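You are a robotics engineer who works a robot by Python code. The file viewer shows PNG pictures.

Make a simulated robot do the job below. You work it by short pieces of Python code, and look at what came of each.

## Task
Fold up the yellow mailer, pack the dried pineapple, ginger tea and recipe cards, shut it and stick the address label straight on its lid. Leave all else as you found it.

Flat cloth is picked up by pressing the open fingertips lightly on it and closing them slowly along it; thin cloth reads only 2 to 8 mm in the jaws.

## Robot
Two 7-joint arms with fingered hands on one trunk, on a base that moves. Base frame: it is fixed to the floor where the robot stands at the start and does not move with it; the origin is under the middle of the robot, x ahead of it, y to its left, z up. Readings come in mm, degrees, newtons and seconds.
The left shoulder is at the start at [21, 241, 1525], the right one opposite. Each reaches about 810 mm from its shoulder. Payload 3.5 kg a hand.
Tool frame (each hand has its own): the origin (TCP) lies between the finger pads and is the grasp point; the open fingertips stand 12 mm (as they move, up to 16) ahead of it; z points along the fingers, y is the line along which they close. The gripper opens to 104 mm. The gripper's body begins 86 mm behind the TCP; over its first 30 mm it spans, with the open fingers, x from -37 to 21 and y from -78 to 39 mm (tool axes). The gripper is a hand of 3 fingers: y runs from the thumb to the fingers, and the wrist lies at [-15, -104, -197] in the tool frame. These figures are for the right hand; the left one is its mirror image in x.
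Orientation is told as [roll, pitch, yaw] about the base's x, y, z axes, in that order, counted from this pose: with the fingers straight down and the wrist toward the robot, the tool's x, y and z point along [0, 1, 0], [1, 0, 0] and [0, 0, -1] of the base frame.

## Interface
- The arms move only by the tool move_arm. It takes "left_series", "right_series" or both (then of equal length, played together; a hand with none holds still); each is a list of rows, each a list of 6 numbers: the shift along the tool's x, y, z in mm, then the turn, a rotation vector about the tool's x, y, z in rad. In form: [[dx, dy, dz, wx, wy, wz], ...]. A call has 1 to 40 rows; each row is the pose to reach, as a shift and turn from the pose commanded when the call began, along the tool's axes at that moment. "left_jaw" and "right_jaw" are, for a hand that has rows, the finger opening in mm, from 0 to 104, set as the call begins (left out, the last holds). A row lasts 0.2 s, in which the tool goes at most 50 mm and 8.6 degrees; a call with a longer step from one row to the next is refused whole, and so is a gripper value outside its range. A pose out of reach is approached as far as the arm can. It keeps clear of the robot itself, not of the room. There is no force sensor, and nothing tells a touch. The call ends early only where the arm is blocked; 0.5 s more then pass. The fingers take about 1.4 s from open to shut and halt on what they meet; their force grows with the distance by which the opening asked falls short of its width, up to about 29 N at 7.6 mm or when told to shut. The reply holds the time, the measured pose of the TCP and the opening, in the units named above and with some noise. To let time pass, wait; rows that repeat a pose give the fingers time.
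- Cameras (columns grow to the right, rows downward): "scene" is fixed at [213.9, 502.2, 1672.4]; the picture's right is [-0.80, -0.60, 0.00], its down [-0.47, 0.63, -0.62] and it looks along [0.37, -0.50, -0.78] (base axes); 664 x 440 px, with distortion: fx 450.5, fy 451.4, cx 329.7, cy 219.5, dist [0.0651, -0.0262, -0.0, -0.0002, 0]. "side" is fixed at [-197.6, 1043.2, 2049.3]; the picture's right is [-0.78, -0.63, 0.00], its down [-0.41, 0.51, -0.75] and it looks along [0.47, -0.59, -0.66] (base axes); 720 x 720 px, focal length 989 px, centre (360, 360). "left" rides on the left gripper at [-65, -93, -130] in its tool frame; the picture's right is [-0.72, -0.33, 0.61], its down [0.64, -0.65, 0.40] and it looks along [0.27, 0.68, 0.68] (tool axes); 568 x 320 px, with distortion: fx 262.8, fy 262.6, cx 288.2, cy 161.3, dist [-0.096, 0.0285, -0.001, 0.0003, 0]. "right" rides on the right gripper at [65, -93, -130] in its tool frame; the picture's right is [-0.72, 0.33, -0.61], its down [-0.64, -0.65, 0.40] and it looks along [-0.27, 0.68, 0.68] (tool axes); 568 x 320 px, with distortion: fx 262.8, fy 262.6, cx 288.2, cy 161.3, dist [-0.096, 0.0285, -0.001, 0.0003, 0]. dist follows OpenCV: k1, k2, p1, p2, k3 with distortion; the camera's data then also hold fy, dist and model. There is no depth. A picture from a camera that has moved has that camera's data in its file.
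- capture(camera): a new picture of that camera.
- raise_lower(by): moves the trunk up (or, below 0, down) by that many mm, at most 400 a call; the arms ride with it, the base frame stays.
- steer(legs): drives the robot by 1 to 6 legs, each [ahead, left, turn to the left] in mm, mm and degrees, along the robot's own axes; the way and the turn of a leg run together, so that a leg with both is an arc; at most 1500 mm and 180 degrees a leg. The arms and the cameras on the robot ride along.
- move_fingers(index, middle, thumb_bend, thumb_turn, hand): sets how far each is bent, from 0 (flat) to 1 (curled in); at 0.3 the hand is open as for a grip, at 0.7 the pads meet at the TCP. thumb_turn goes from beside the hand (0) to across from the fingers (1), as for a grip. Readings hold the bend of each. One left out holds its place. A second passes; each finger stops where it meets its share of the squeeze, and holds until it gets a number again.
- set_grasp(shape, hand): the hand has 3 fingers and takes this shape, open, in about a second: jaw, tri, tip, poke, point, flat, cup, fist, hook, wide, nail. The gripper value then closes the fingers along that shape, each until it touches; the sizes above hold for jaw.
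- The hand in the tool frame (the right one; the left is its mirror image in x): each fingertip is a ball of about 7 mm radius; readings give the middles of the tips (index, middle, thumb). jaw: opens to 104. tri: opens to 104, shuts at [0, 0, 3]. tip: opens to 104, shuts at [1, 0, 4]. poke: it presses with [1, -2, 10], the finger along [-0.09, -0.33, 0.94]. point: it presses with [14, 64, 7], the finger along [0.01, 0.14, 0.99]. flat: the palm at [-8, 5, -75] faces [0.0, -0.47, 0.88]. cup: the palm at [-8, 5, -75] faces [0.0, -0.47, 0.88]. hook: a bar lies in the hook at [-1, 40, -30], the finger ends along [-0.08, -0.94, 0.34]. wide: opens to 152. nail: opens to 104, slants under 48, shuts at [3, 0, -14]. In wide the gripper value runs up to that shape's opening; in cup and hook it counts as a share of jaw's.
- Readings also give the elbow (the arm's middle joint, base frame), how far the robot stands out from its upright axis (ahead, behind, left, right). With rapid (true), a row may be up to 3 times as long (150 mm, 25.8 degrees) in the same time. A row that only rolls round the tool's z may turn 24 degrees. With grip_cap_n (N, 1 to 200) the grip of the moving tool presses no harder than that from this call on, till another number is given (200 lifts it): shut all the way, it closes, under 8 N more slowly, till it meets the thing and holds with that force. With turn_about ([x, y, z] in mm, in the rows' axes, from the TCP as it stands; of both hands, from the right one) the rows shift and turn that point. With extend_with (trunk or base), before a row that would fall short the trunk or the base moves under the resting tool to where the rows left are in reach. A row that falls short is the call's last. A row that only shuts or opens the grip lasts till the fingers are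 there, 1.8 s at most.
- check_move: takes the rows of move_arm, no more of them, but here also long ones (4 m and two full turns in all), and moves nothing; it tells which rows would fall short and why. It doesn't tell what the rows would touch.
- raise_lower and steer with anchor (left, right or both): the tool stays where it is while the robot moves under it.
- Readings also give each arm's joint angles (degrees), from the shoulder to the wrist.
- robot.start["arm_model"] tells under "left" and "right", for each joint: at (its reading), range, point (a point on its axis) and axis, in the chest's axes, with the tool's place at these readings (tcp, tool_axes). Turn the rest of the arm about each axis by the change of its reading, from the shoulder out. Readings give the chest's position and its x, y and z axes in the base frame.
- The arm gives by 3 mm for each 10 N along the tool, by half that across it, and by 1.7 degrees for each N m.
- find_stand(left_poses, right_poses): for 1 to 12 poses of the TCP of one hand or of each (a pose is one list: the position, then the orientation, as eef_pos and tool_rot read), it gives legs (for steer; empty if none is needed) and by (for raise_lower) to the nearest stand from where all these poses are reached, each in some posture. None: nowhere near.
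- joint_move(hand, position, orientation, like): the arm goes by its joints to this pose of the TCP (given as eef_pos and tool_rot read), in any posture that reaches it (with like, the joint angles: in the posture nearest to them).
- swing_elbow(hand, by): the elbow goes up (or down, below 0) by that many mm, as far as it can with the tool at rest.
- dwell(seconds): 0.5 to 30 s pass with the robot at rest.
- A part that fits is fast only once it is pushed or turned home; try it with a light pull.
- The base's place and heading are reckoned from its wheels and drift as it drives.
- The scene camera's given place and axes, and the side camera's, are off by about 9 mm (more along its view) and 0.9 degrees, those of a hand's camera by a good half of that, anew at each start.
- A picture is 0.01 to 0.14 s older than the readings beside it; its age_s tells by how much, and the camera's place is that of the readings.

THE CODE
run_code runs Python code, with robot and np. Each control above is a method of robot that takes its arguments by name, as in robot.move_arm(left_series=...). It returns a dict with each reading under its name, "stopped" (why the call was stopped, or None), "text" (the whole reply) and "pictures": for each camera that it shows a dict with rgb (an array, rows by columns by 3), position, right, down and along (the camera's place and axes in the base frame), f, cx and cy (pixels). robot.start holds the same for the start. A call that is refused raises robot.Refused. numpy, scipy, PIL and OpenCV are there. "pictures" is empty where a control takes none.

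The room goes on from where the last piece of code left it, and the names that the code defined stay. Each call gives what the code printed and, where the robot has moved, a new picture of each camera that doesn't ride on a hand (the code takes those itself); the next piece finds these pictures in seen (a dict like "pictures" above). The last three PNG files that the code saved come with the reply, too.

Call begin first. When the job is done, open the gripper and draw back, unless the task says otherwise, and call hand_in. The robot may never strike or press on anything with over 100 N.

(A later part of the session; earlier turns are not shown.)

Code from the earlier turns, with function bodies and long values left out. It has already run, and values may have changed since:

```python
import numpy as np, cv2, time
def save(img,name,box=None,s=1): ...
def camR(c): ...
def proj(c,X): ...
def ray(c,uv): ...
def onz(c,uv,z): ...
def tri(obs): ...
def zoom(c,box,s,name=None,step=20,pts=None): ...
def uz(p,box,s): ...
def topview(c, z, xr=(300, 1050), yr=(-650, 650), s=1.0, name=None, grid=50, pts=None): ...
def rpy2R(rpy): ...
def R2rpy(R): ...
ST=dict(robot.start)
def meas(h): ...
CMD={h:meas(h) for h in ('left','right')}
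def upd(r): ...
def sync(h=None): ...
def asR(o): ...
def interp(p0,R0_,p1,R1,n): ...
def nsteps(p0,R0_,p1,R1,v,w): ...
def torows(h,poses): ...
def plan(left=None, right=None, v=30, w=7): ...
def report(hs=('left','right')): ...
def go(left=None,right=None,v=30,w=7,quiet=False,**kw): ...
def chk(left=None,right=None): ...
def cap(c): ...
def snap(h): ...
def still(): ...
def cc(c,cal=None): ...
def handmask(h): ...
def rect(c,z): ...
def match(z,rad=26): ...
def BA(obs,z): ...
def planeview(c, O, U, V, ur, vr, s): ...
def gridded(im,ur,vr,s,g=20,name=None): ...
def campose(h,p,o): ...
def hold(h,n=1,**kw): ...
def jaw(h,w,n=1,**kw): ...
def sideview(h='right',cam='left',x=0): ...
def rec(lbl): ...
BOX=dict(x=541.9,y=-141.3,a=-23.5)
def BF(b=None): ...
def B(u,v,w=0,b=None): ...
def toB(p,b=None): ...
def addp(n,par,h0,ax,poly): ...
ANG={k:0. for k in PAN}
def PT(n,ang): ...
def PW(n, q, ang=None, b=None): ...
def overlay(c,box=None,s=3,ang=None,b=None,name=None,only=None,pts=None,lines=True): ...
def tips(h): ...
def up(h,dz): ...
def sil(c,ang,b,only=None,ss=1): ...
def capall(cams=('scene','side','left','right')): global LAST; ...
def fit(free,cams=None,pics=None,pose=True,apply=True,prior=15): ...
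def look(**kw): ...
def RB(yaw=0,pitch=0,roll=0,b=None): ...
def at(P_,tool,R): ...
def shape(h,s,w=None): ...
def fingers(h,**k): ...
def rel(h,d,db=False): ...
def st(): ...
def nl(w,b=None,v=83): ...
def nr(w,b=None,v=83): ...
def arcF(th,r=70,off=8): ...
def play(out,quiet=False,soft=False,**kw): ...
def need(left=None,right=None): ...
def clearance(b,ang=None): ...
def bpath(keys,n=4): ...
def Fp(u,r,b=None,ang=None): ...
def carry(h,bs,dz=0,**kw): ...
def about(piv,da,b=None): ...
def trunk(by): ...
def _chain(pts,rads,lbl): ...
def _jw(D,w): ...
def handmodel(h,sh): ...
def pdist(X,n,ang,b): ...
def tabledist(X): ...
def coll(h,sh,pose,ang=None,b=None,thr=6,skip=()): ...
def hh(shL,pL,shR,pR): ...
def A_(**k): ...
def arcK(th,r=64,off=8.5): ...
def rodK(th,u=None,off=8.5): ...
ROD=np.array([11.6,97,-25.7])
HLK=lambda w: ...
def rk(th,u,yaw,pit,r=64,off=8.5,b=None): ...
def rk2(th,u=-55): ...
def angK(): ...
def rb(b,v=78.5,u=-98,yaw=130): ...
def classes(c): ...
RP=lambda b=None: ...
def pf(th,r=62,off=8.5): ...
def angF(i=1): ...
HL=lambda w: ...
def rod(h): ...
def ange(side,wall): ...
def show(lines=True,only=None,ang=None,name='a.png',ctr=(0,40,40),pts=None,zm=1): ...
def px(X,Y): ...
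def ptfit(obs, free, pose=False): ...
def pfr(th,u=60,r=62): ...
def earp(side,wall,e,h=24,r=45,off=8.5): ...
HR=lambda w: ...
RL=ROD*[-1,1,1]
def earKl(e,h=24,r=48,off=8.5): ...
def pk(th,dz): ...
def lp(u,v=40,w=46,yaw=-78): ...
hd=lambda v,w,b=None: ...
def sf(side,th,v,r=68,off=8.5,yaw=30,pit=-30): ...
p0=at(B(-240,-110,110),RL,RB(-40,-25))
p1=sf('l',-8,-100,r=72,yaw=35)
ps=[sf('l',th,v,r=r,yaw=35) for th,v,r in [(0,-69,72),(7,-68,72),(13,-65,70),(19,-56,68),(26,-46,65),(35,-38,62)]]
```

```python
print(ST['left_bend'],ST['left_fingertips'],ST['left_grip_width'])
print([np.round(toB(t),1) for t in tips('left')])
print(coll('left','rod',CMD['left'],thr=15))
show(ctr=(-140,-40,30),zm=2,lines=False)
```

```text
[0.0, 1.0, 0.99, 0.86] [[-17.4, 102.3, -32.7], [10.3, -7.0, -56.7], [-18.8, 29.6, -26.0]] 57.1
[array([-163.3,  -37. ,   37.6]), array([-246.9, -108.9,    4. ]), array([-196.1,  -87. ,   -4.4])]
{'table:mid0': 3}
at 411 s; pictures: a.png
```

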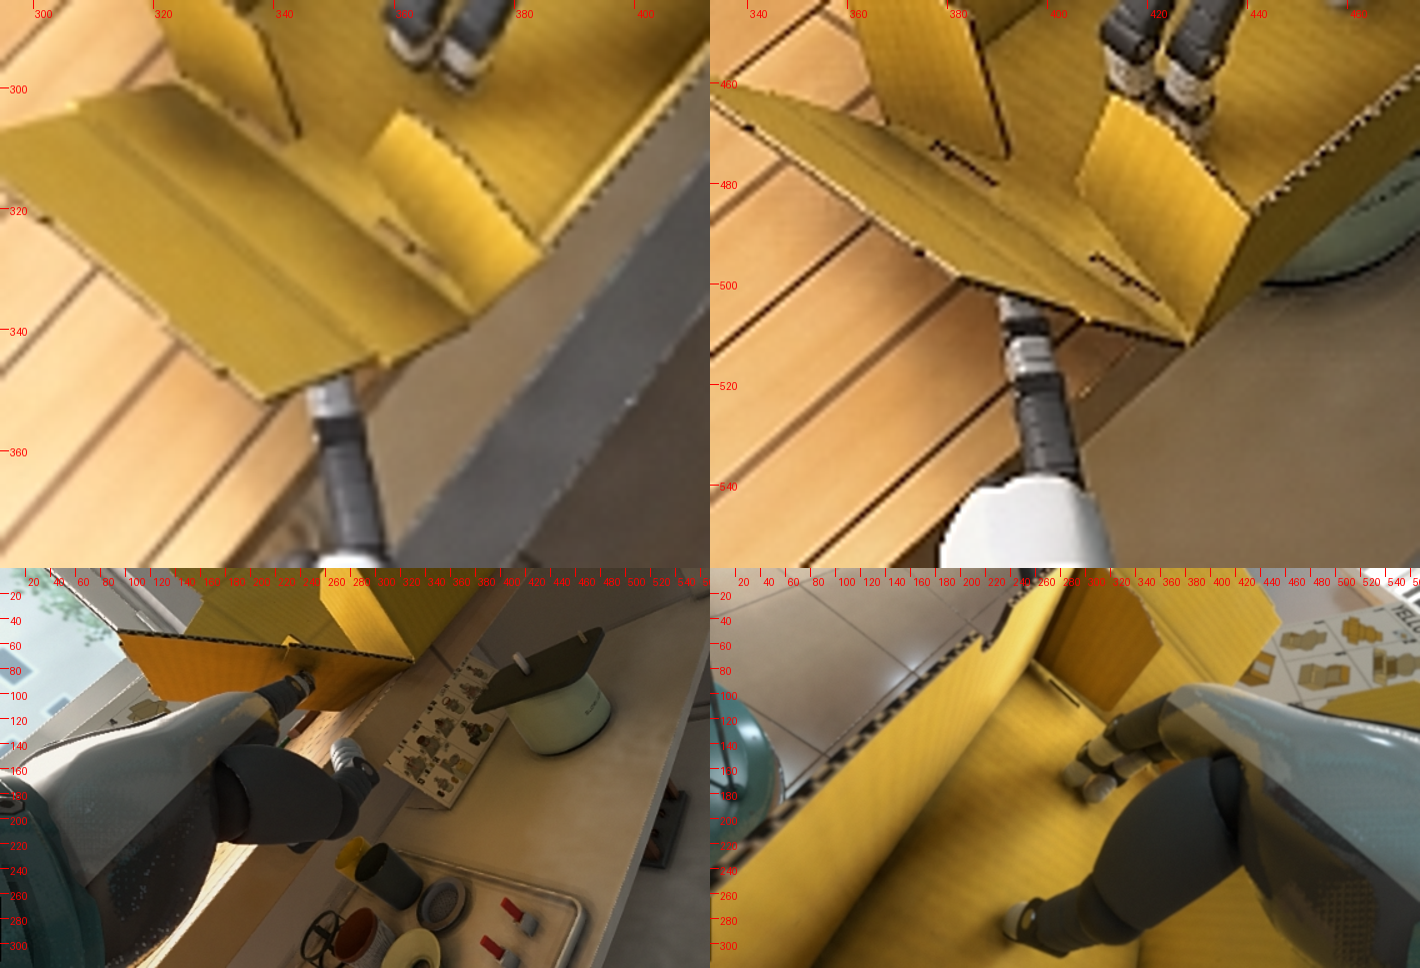

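```python
ps=[sf('l',th,v,r=r,yaw=35) for th,v,r in [(45,-40,63),(55,-40,64),(65,-40,64),(75,-40,64),(84,-40,64),(90,-40,64)]]
go(left=ps,v=6)
print(toB(tips('left')[0]))
ANG['Sl']=88
capall(); print(fit(['Sl','Pl'],pose=True)); show(ctr=(-80,-20,70))
print(BOX,ANG)
```

```text
left [356.2 171.5 759.2] [ -0.1 -30.1 -39.7] err [ 0.7 -0.2  2.7] [-0.1 -0.   0.1] w 58.2
[-126.96656442  -32.82617256   74.84267357]
fit {'x': 431.7, 'y': -5.7, 'a': -4.9} {'Sl': 92.8, 'Pl': 4.0} cost 319
None
{'x': 431.6990461113297, 'y': -5.669596511375796, 'a': -4.860373276858744} {'base': 0.0, 'F': 77.0, 'K': 68.04309880111929, 'lid': 1.06391385333163, 'tuck': 0.0, 'eFl': 98.0, 'eKl': 87.0, 'Sl': 92.7550919112672, 'Pl': 3.9513189886445397, 'Il': 0.0, 'Wl': 0.0, 'eFr': 88.81436199002346, 'eKr': 87.0, 'Sr': 0.0, 'Pr': 0.0, 'Ir': 0.0, 'Wr': 0.0}
at 414 s; pictures: scene, side, a.png
```

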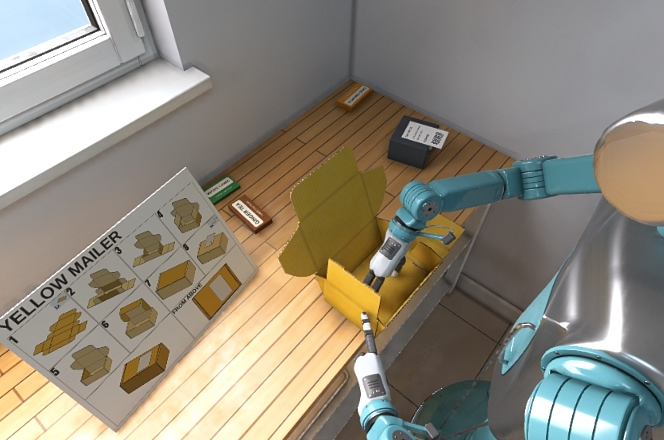

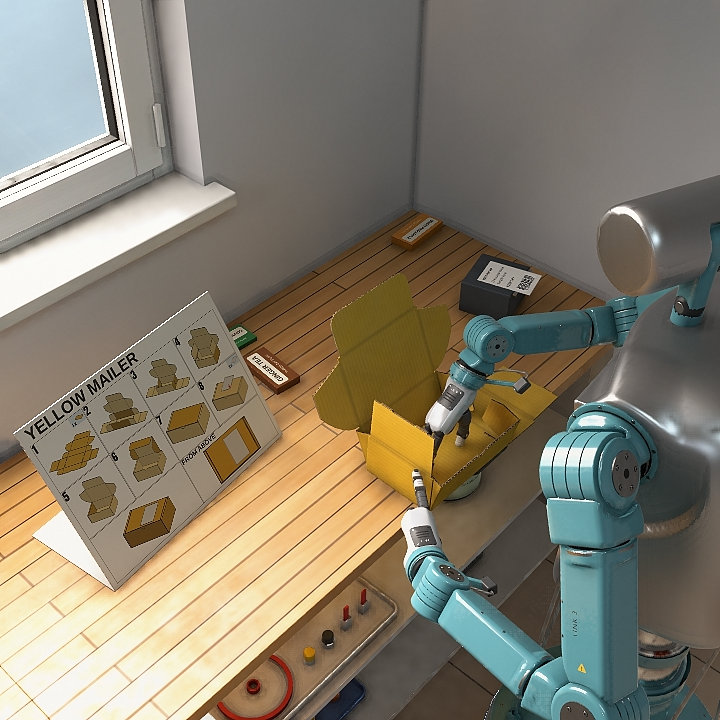

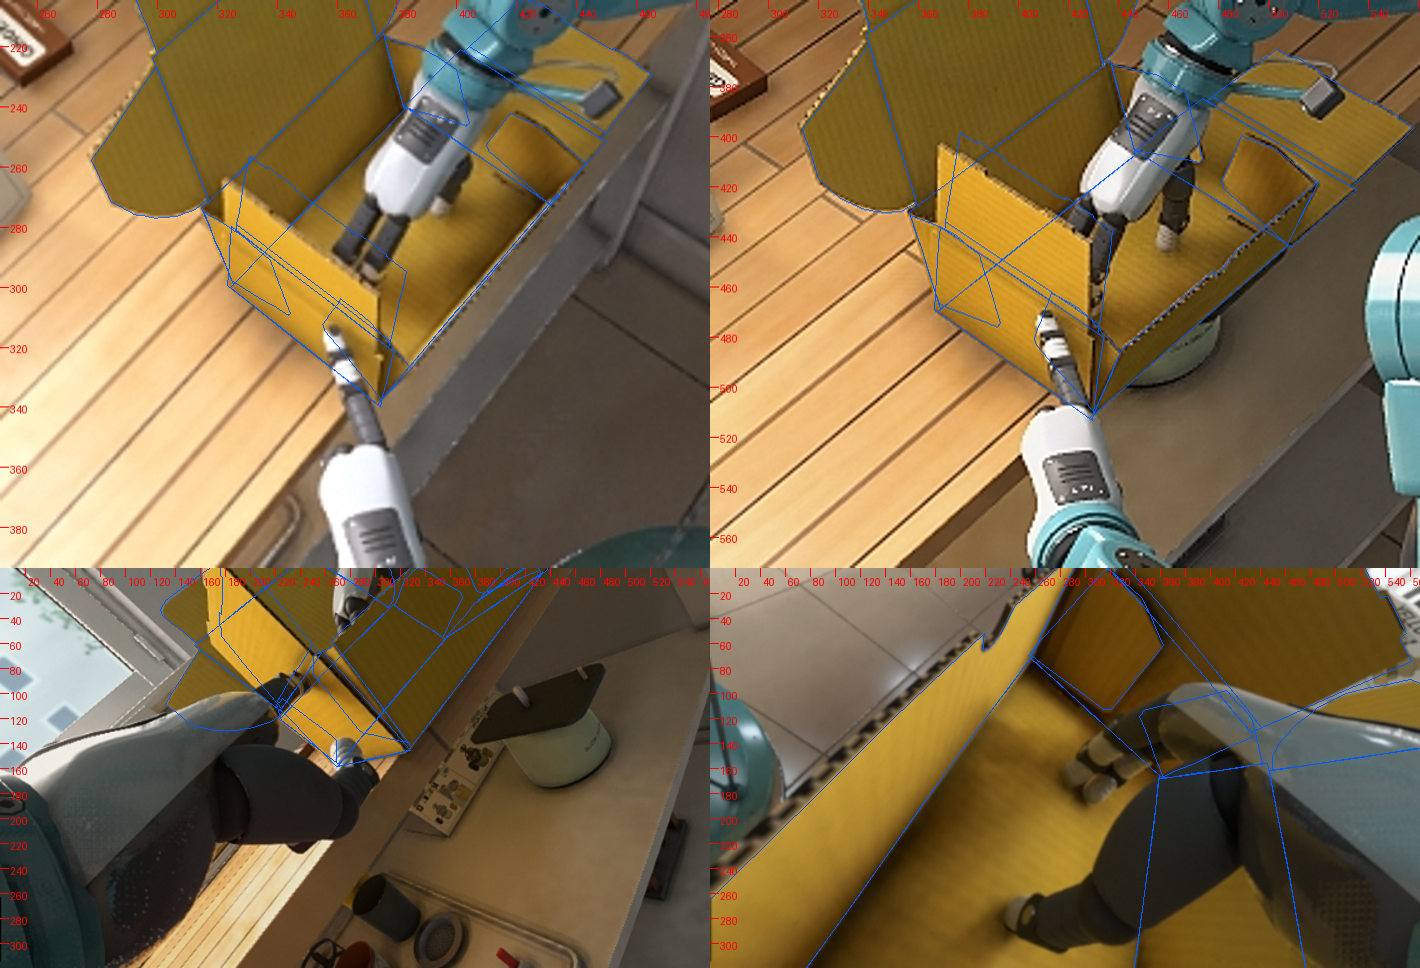

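```python
go(left=[sf('l',96,-40,r=62,yaw=35)],v=4)
print(toB(tips('left')[0]))
ps=[sf('l',th,v,r=r,yaw=35) for th,v,r in [(85,-42,62),(70,-44,62),(55,-48,62),(42,-55,64),(30,-75,66),(28,-110,70)]]
go(left=ps,v=10)
ANG['Sl']=48;ANG['Pl']=0
capall(); print(fit(['Sl'],pose=True)); show(ctr=(-80,-20,70))
print(BOX,ANG)
```

```text
left [358.1 165.  763.7] [ -0.4 -31.9 -39.3] err [ 3.8 -0.3  8.6] [-1.5 -1.2  0.4] w 53.9
[-118.95262894  -35.11610274   75.09964894]
left [291.4 235.2 719. ] [  0.2 -30.  -39.9] err [1.5 0.4 1.1] [ 0.1 -0.1  0.1] w 51.3
fit {'x': 432.7, 'y': -6.8, 'a': -4.4} {'Sl': 56.5} cost 442
None
{'x': 432.66879843770636, 'y': -6.785688673279567, 'a': -4.405176157459484} {'base': 0.0, 'F': 77.0, 'K': 68.04309880111929, 'lid': 1.06391385333163, 'tuck': 0.0, 'eFl': 98.0, 'eKl': 87.0, 'Sl': 56.50624634927628, 'Pl': 0.0, 'Il': 0.0, 'Wl': 0.0, 'eFr': 88.81436199002346, 'eKr': 87.0, 'Sr': 0.0, 'Pr': 0.0, 'Ir': 0.0, 'Wr': 0.0}
at 419 s; pictures: scene, side, a.png
```

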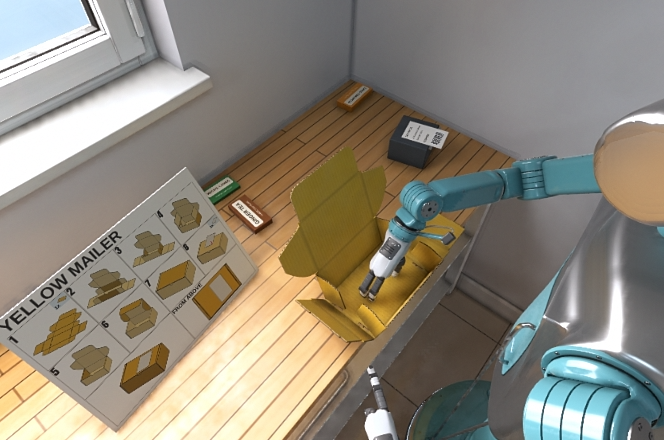

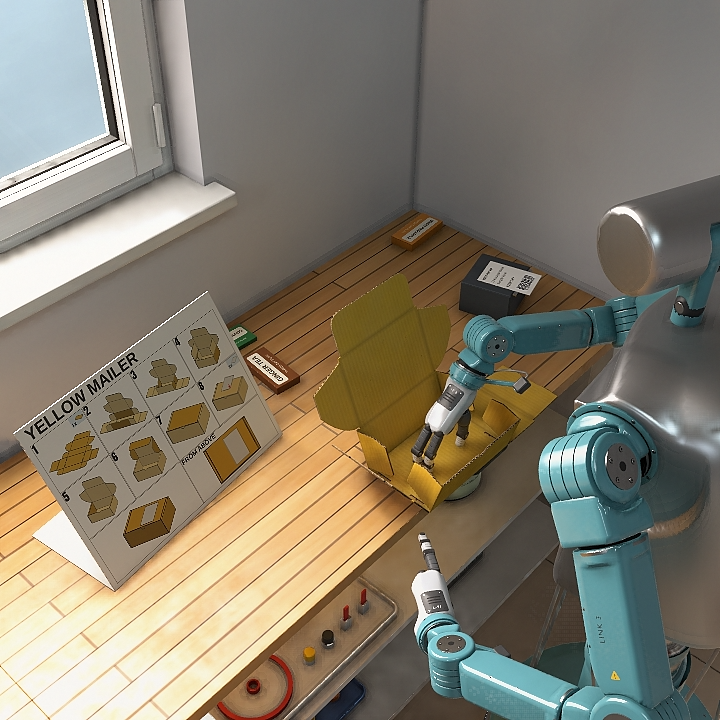

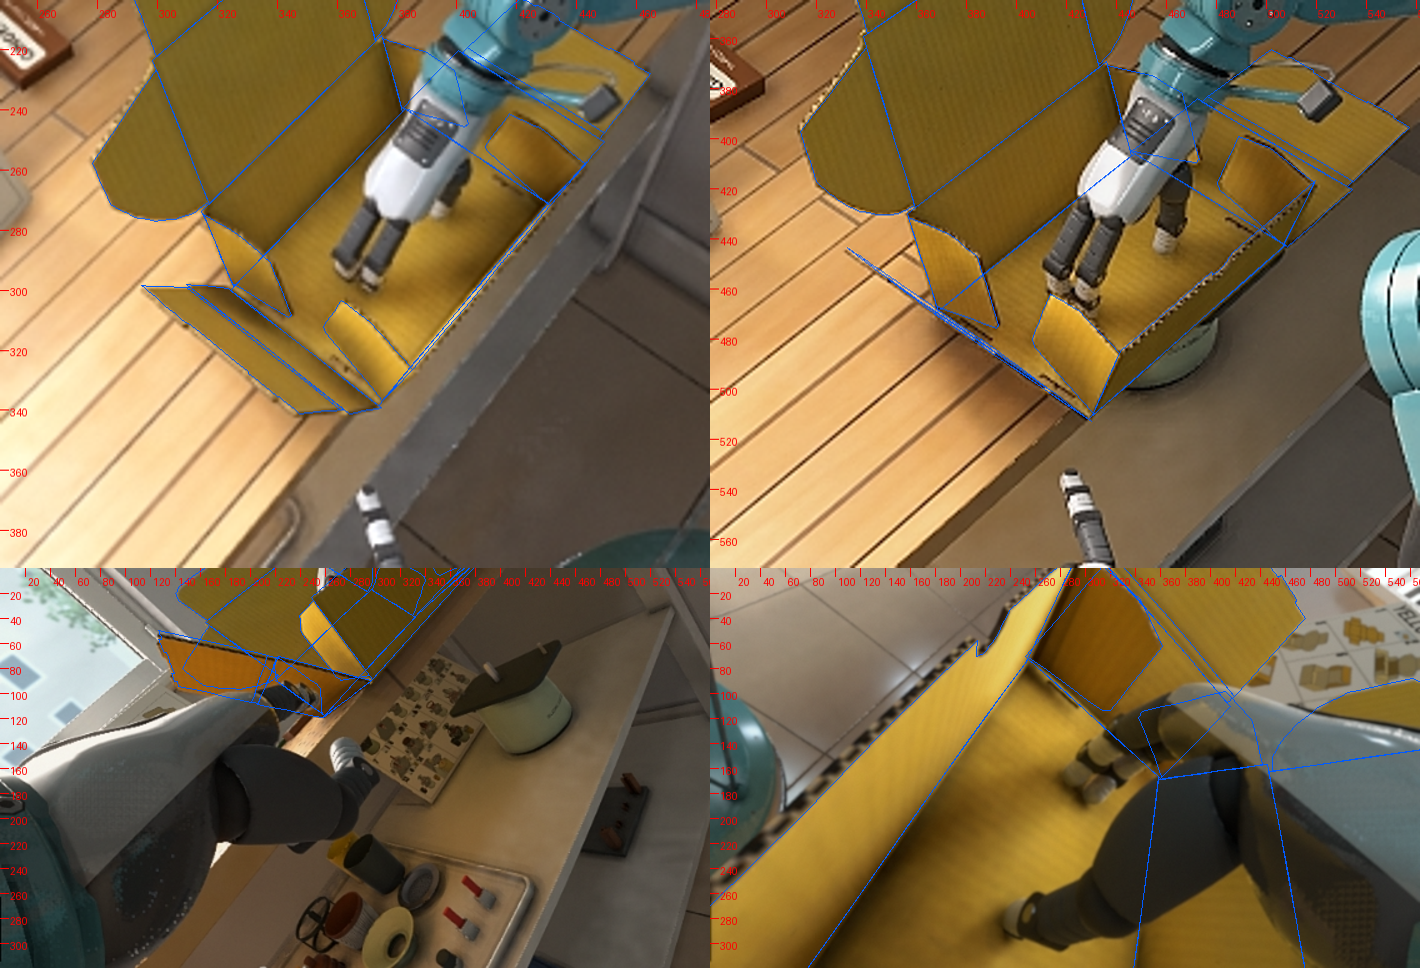

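```python
L1=at(B(-200,-130,200),RL,RB(-45,-20))
R1=(B(5,-10,130),RB(86)); R2=(B(150,-60,170),RB(60))
print(need(left=[L1]),need(right=[R1,R2]))
go(right=[(B(5,-10,20),RB(86))],v=8,quiet=True)
go(left=[up('left',130)],right=[R1],quiet=True)
go(right=[R2],quiet=True)
shape('left','jaw',70)
rod('right')
La=(B(-150,-70,190),RB(-60)); Lb=(B(-5,-10,130),RB(-86)); Lc=(B(-5,-10,14),RB(-86))
print(need(left=[La,Lb,Lc]))
for p in [La,Lb,Lc]: print(coll('left',70,p,thr=15),hh(70,p,'rod',CMD['right']))
for th,v in [(-8,-95),(-8,-74),(5,-72),(15,-58),(40,-40),(70,-40),(92,-40)]:
    p=sf('r',th,v,r=68,yaw=40)
    print('  ',th,v,coll('right','rod',p,A_(Sr=max(th,0)),thr=3))
print(need(right=[sf('r',th,v,r=68,yaw=40) for th,v in [(60,-110),(-8,-95),(-8,-70),(5,-70),(15,-58),(40,-40),(70,-40),(92,-40)]]))
st()
```

```text
['left hand would fall short: row 1 (row 1: joint 4 at its end (1 is at the shoulder); short by 8.0 mm and 1.0 degrees; the last pose is in reach with the trunk moved by 50.0 mm; with extend_with the robot looks for a place from which the rows are in reach)']
False True
left jaw [0.43, 0.42, 0.43, 0.99] [[-5.4, 42.7, 4.0], [11.6, 42.9, 3.7], [-0.4, -42.3, 2.8]]
right point [0.27, 0.97, 0.96, 0.6] [[13.9, 63.9, -0.5], [-10.4, -7.3, -52.0], [19.1, 32.4, -27.7]]
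right [0.04, 1.0, 0.98, 0.87] [[10.6, 93.3, -20.4], [-9.8, -7.5, -57.0], [18.6, 31.6, -27.1]]
[[10.8, 95.9, -25.9], [-9.8, -7.5, -57.0], [18.6, 31.6, -27.1]]
['left hand would fall short: row 1, 2 (row 1: joint 4 at its end (1 is at the shoulder); short by 129.0 mm and 31.0 degrees; another posture of the arm reaches the last pose; with extend_with the robot looks for a place from which the rows are in reach)']
False
{} (150, 'mid0', 'ind2')
{} (13, 'ind0', 'ind2')
{'base:ind2': 2, 'base:mid2': 2, 'base:thu2': 2, 'table:ind2': 5, 'table:mid2': 4, 'table:thu2': 4} (82, 'palm1', 'ind2')
   -8 -95 {}
   -8 -74 {}
   5 -72 {'Sr:ind2': 0}
   15 -58 {'Sr:ind1': -1, 'Pr:ind1': -1, 'Ir:ind1': 3}
   40 -40 {'Sr:ind2': 0}
   70 -40 {'Sr:ind2': 0}
   92 -40 {'eFr:ind2': 0, 'Sr:ind2': 0}
['right hand would fall short: row 1, 2 (row 1: joint 4 at its end (1 is at the shoulder); short by 201.0 mm and 34.0 degrees; another posture of the arm reaches the last pose; with extend_with the robot looks for a place from which the rows are in reach)']
False
[([2.2, 0.8, 2.2], [0.3, -0.1, 0.1], [[-203.8, -130.1, 104.6], [-217.7, -121.6, 105.0], [-251.0, -187.7, 63.3]]), ([0.3, 1.7, 0.5], [-0.1, -0.4, 0.2], [[59.6, -21.8, 196.7], [159.6, -55.5, 227.5], [111.6, -60.5, 197.6]])]
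at 429 s; pictures: scene, side
```

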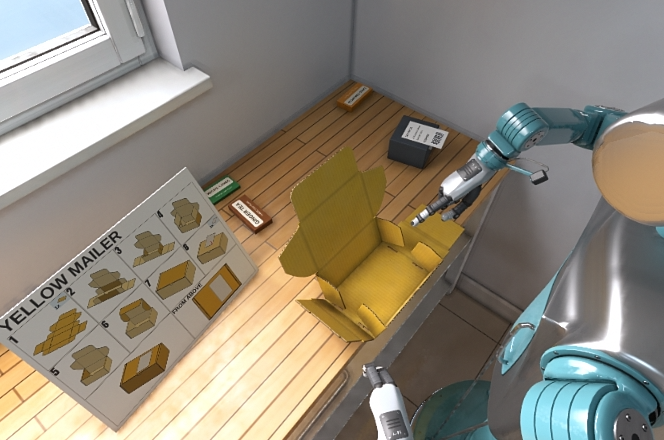

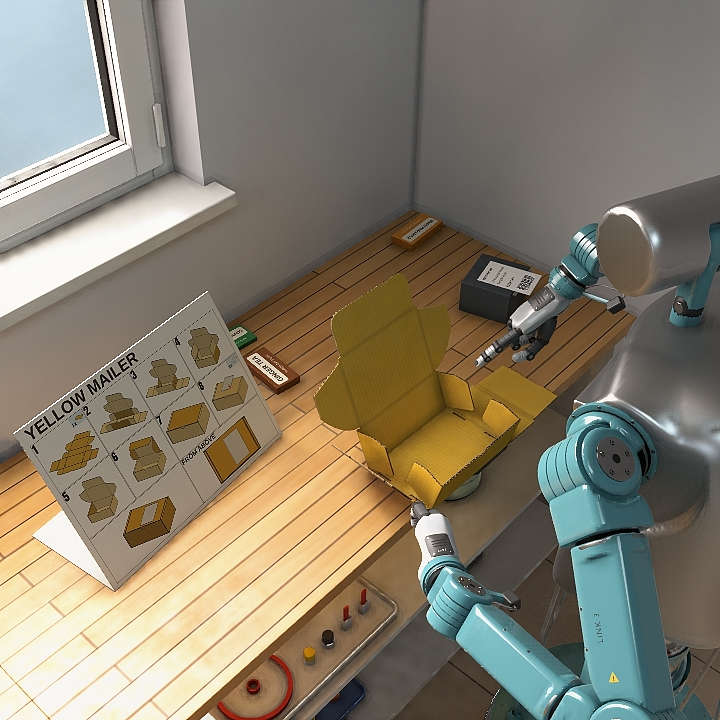

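```python
am=robot.start['arm_model']
def shoulder(h):
    c=np.array(ST['chest position']); A=np.array(ST['chest axes'])
    j=am[h]['joints'] if 'joints' in am[h] else am[h]
    return c,A,j
print(shoulder('left')[2] if len(str(shoulder('left')[2]))<1500 else str(shoulder('left')[2])[:1500])
Ra=at(B(220,-110,90),ROD,RB(60,-10)); Rb=sf('r',-8,-105,r=68,yaw=40)
La=(B(-100,-140,110),RB(-65)); Lb=(B(-5,-10,112),RB(-86)); Lc=(B(-5,-10,14),RB(-86))
print(need(right=[Ra,Rb]),need(left=[La,Lb,Lc]))
def sweep(h,sh,poses,ang=None,thr=8,n=8,skip=(),start=None):
    out={}
    prev=start or CMD[h]
    for k,p in enumerate(poses):
        from scipy.spatial.transform import Rotation as Ro
        R0=asR(prev[1]);R1=asR(p[1]); rv=Ro.from_matrix(R0.T@R1).as_rotvec()
        for t in np.linspace(0,1,n+1)[1:]:
            q=(np.array(prev[0])*(1-t)+np.array(p[0])*t,R0@Ro.from_rotvec(rv*t).as_matrix())
            for kk,d in coll(h,sh,q,ang,thr=thr,skip=skip).items():
                if kk not in out or d<out[kk][0]: out[kk]=(d,round(k+t,2))
        prev=p
    return out
print(sweep('right','rod',[Ra,Rb],thr=15)); print(sweep('left',70,[La,Lb,Lc],thr=15))
```

```text
{'at': [9.41, 2.16, -69.51, 100.07, -25.2, -87.88, 68.26], 'range': [[-66.0, 170.0], [-23.0, 147.0], [-147.0, 147.0], [2.0, 144.0], [-164.0, 164.0], [-115.0, 115.0], [-172.0, 172.0]], 'point': [[20.0, 173.5, 0.0], [20.0, 240.5, 0.0], [34.8, 243.9, -89.2], [79.4, 225.0, -296.7], [114.0, 138.7, -307.1], [174.0, -37.1, -270.3], [207.3, -37.1, -314.1]], 'axis': [[0.0, -1.0, 0.0], [0.9865, 0.0, 0.1636], [-0.1634, -0.0377, 0.9858], [-0.922, -0.3498, -0.1662], [-0.3171, 0.9283, -0.1944], [-0.7396, -0.3703, -0.562], [-0.605, -0.0001, 0.7962]], 'slides': [False, False, False, False, False, False, False], 'tcp': [279.3, -52.1, -467.2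], 'tool_axes': [[0.0, 1.0, 0.0001], [1.0, 0.0, 0.004], [0.004, 0.0001, -1.0]]}
['right hand would fall short: row 1 (row 1: joint 4 at its end (1 is at the shoulder); short by 172.0 mm and 8.0 degrees; another posture of the arm reaches the last pose; with extend_with the robot looks for a place from which the rows are in reach)']
['left hand would fall short: row 1, 2 (row 1: joint 4 at its end (1 is at the shoulder); short by 106.0 mm and 33.0 degrees; another posture of the arm reaches the last pose; with extend_with the robot looks for a place from which the rows are in reach)']
False False
{}
{'base:ind2': (2, np.float64(3.0)), 'base:mid2': (2, np.float64(3.0)), 'base:thu2': (2, np.float64(3.0)), 'table:ind2': (5, np.float64(3.0)), 'table:mid2': (4, np.float64(3.0)), 'table:thu2': (4, np.float64(3.0))}
at 429 s; pictures: scene, side
```

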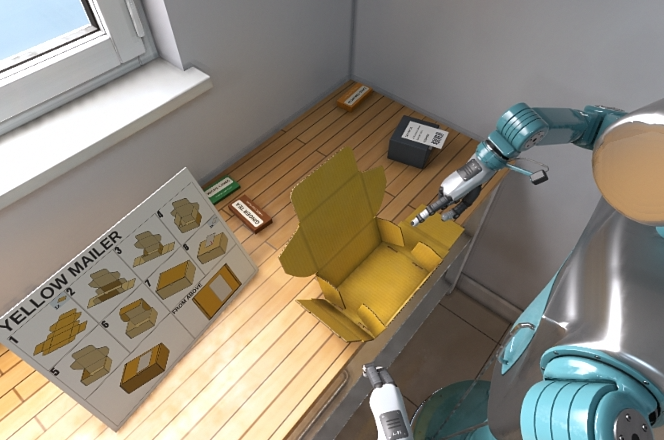

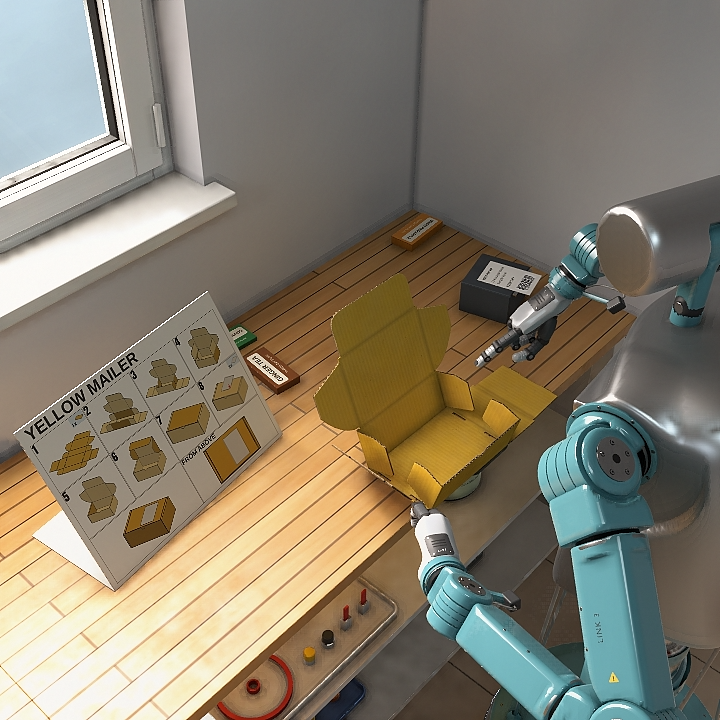

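```python
def shp(h):
    c=np.array(ST['chest position']); A=np.array(ST['chest axes'])
    return c+A.T@np.array([20,240.5 if h=='left' else -240.5,0])
def wr(h,p): return np.array(p[0])+asR(p[1])@np.array([15 if h=='left' else -15,-104,-197])
def wd(h,p,dz=0): return int(np.linalg.norm(wr(h,p)-shp(h)-[0,0,dz]))
print(shp('left'),[wd('right',p) for p in [CMD['right'],Ra,Rb]],[wd('left',p) for p in [CMD['left'],La,Lb,Lc]])
trunk(100)
print(shp('left'),[wd('right',p) for p in [CMD['right'],Ra,Rb]],[wd('left',p) for p in [CMD['left'],La,Lb,Lc]])
print(need(right=[Ra,Rb]),need(left=[La,Lb,Lc]))
print(ST['stands out'])
```

```text
[  72.974  240.5   1175.498] [246, 289, 399] [257, 233, 404, 439]
stopped None [28.5, -0.4, 1278.2]
left [292.6 234.3 849.1] [  0.2 -29.9 -39.9] err [ 2.7 -0.5  1.2] [ 0.2 -0.   0.1] w 70.2
right [ 361.9 -150.6  933.7] [-0.4 -0.2 55.8] err [0.6 1.1 0.4] [-0.1 -0.4  0.2] w 50.8
[  48.44  240.1  1276.66] [304, 372, 500] [351, 310, 461, 512]
True True
[417.0, 240.0, 456.0, 539.0]
at 431 s; pictures: scene, side
```

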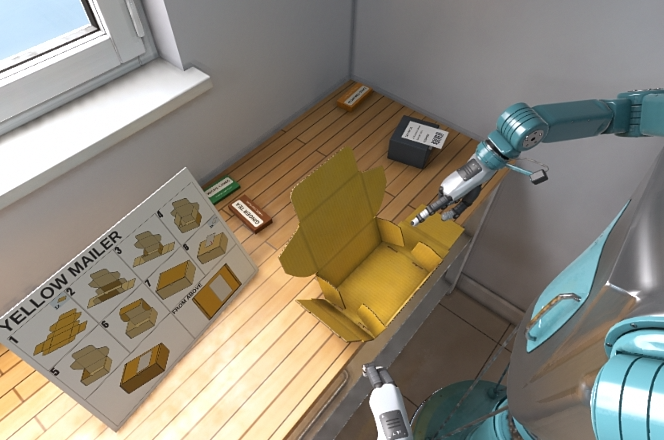

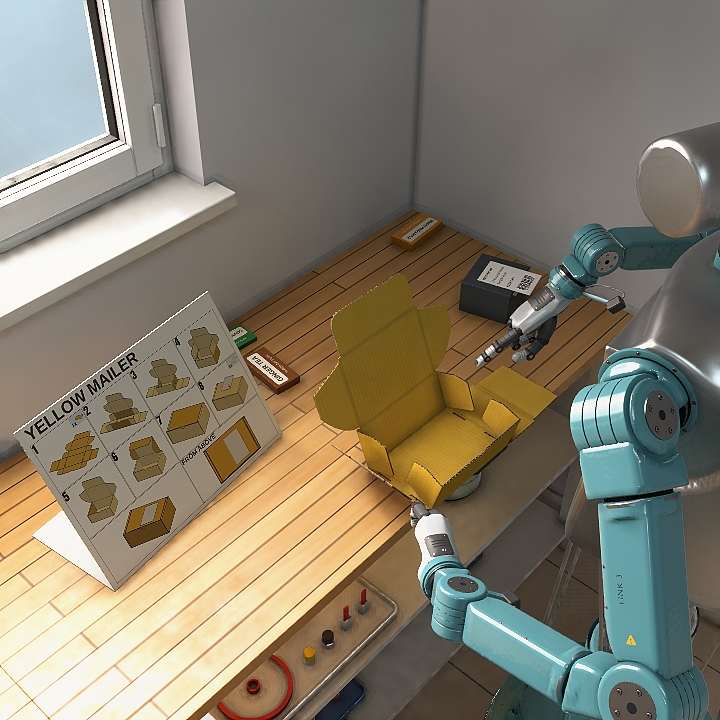

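```python
r=robot.swing_elbow(hand='right',by=-70); upd(r); print(r['stopped'],r['stands out'],r['right_elbow'])
go(right=[Ra],quiet=True); print(ST['stands out'],ST['right_elbow'])
go(right=[Rb]); print(ST['stands out'],ST['right_elbow'])
go(left=[La,Lb],quiet=True); go(left=[Lc],v=20)
capall(); print(fit(['Sl','K'],pose=True)); show(ctr=(60,-20,40))
print(need(right=[sf('r',th,v,r=68,yaw=40) for th,v in [(-8,-74),(5,-72),(15,-58),(40,-40),(70,-40),(92,-40)]]))
```

```text
None [417.0, 240.0, 456.0, 473.0] [107.3, -402.8, 1028.8]
[344.0, 240.0, 456.0, 539.0] [-53.6, -466.2, 1099.7]
right [ 263.2 -224.7  675.2] [ -0.3 -30.4  35.8] err [-0.   2.   0.5] [ 0.  -0.5  0.1] w 50.8
[344.0, 240.0, 456.0, 405.0] [-64.5, -292.0, 999.5]
left [424.7  -0.9 780.4] [  0.1   0.1 -90.4] err [1.6 0.1 3.1] [ 0.1 -0.1  0. ] w 70.2
fit {'x': 433.1, 'y': -6.8, 'a': -4.6} {'Sl': 56.5, 'K': 68.1} cost 344
None
True
at 440 s; pictures: scene, side, a.png
```

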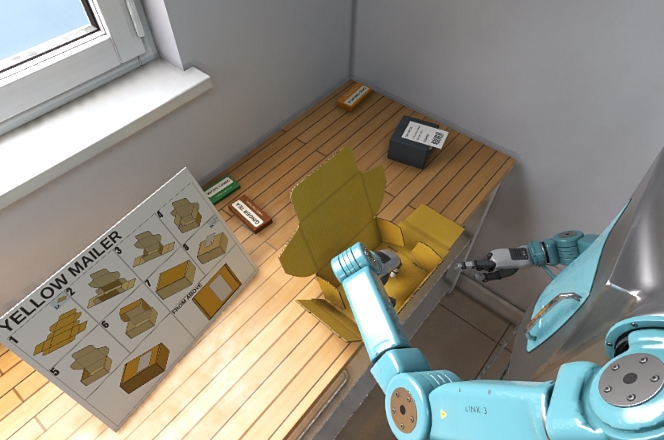

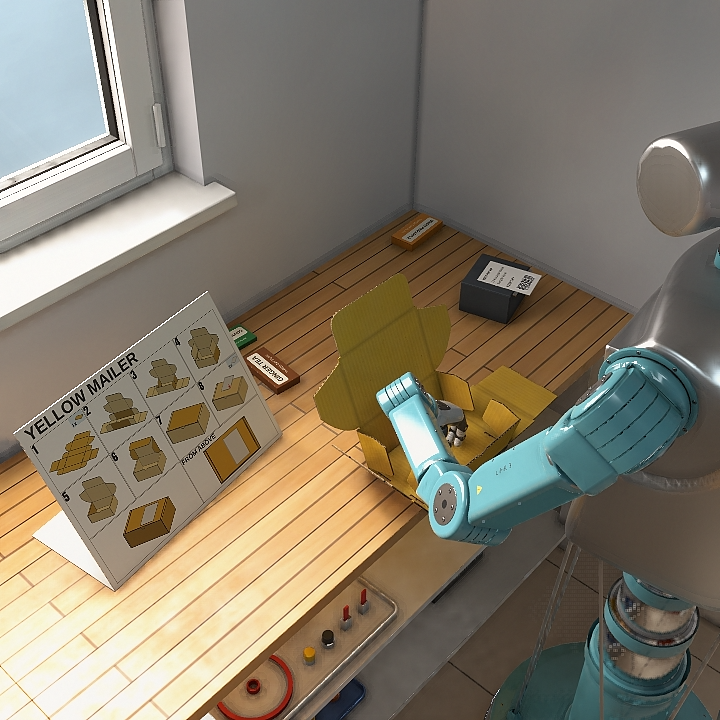

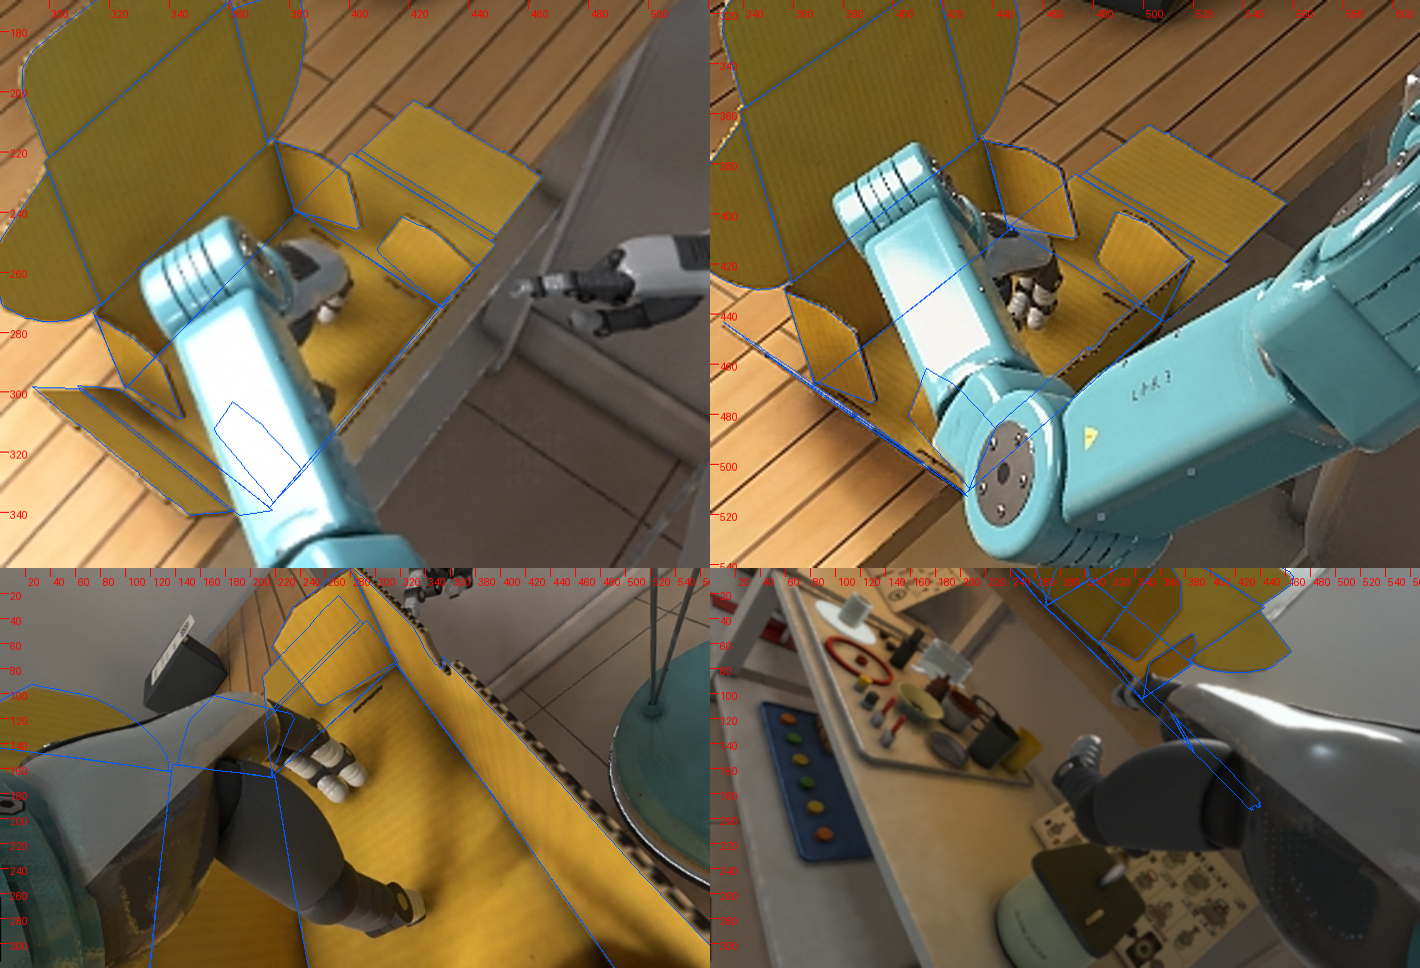

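```python
go(left=[(B(-5,-10,4),RB(-86))],v=6)
go(right=[sf('r',-8,-66,r=70,yaw=40)],v=10)
print(toB(tips('right')[0]))
ps=[sf('r',th,v,r=r,yaw=40) for th,v,r in [(0,-66,70),(7,-65,70),(14,-63,69),(22,-58,67),(30,-52,64),(40,-46,60),(50,-44,59)]]
go(right=ps,v=6)
print(toB(tips('right')[0]))
ANG['Sr']=52
capall(); print(fit(['Sr'],pose=True)); show(ctr=(100,-20,50))
```

```text
left [426.5  -1.9 774. ] [  0.2  -0.2 -90.5] err [ 2.9 -0.9  6.7] [-0.2 -0.2  0.1] w 69.3
right [ 301.7 -229.7  676.4] [ -0.2 -30.2  35.4] err [0.  1.5 2. ] [-0.  -0.3 -0.1] w 50.8
[179.46619911 -66.63776984 -16.30838845]
right [ 326.6 -208.   733.2] [  0.  -30.   35.1] err [1.1 1.4 0.9] [ 0.  -0.  -0.3] w 55.3
[148.14303787 -47.03233414  46.49056973]
fit {'x': 434.9, 'y': -7.5, 'a': -3.4} {'Sr': 54.7} cost 515
None
at 446 s; pictures: scene, side, a.png
```

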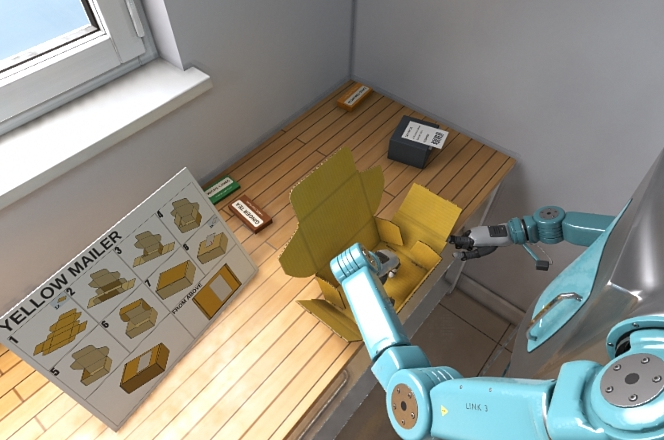

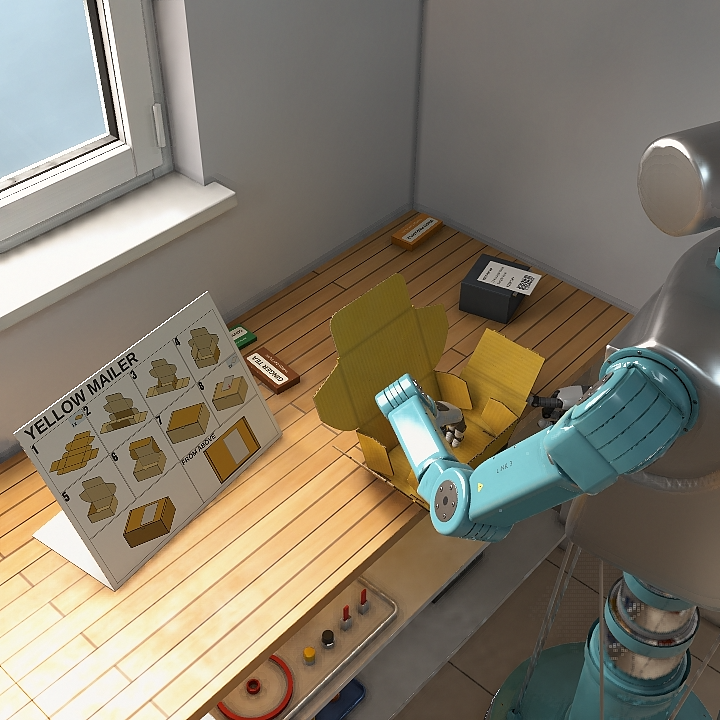

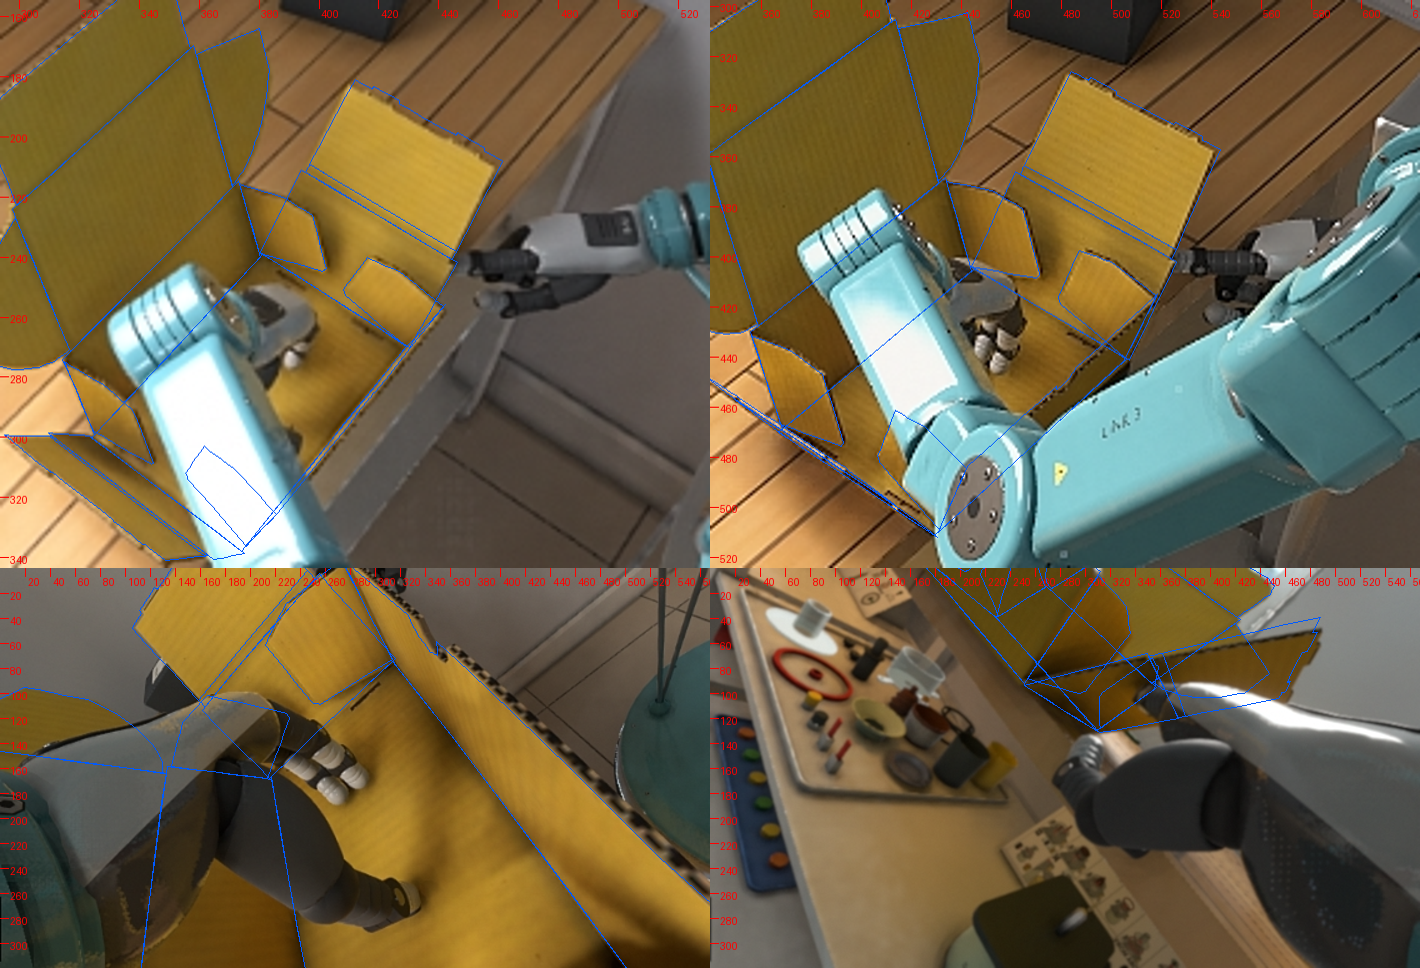

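```python
ps=[sf('r',th,v,r=r,yaw=40) for th,v,r in [(60,-44,59),(70,-44,59),(80,-44,59),(88,-44,59),(95,-44,59)]]
go(right=ps,v=6)
print(toB(tips('right')[0]))
ANG['Sr']=90
capall(); show(ctr=(100,-20,70),name='b.png')
ps=[sf('r',th,v,r=r,yaw=40) for th,v,r in [(85,-46,60),(70,-48,60),(55,-52,62),(42,-58,64),(33,-75,68),(33,-110,75)]]
go(right=ps,v=10)
ANG['Sr']=55
capall(); print(fit(['Sr'],pose=True)); show(ctr=(100,-20,50))
```

```text
right [ 335.  -170.   752.8] [  0.2 -30.4  36.5] err [1.  1.3 0.7] [ 0.4 -0.2 -0. ] w 44.9
[123.05129653 -40.46968893  48.77333928]
right [ 265.1 -230.6  727.2] [  0.2 -30.4  36.6] err [0.7 0.9 0.9] [ 0.4 -0.2  0.1] w 50.9
fit {'x': 434.1, 'y': -5.9, 'a': -3.9} {'Sr': 61.8} cost 469
None
at 454 s; pictures: scene, side, b.png, a.png
```

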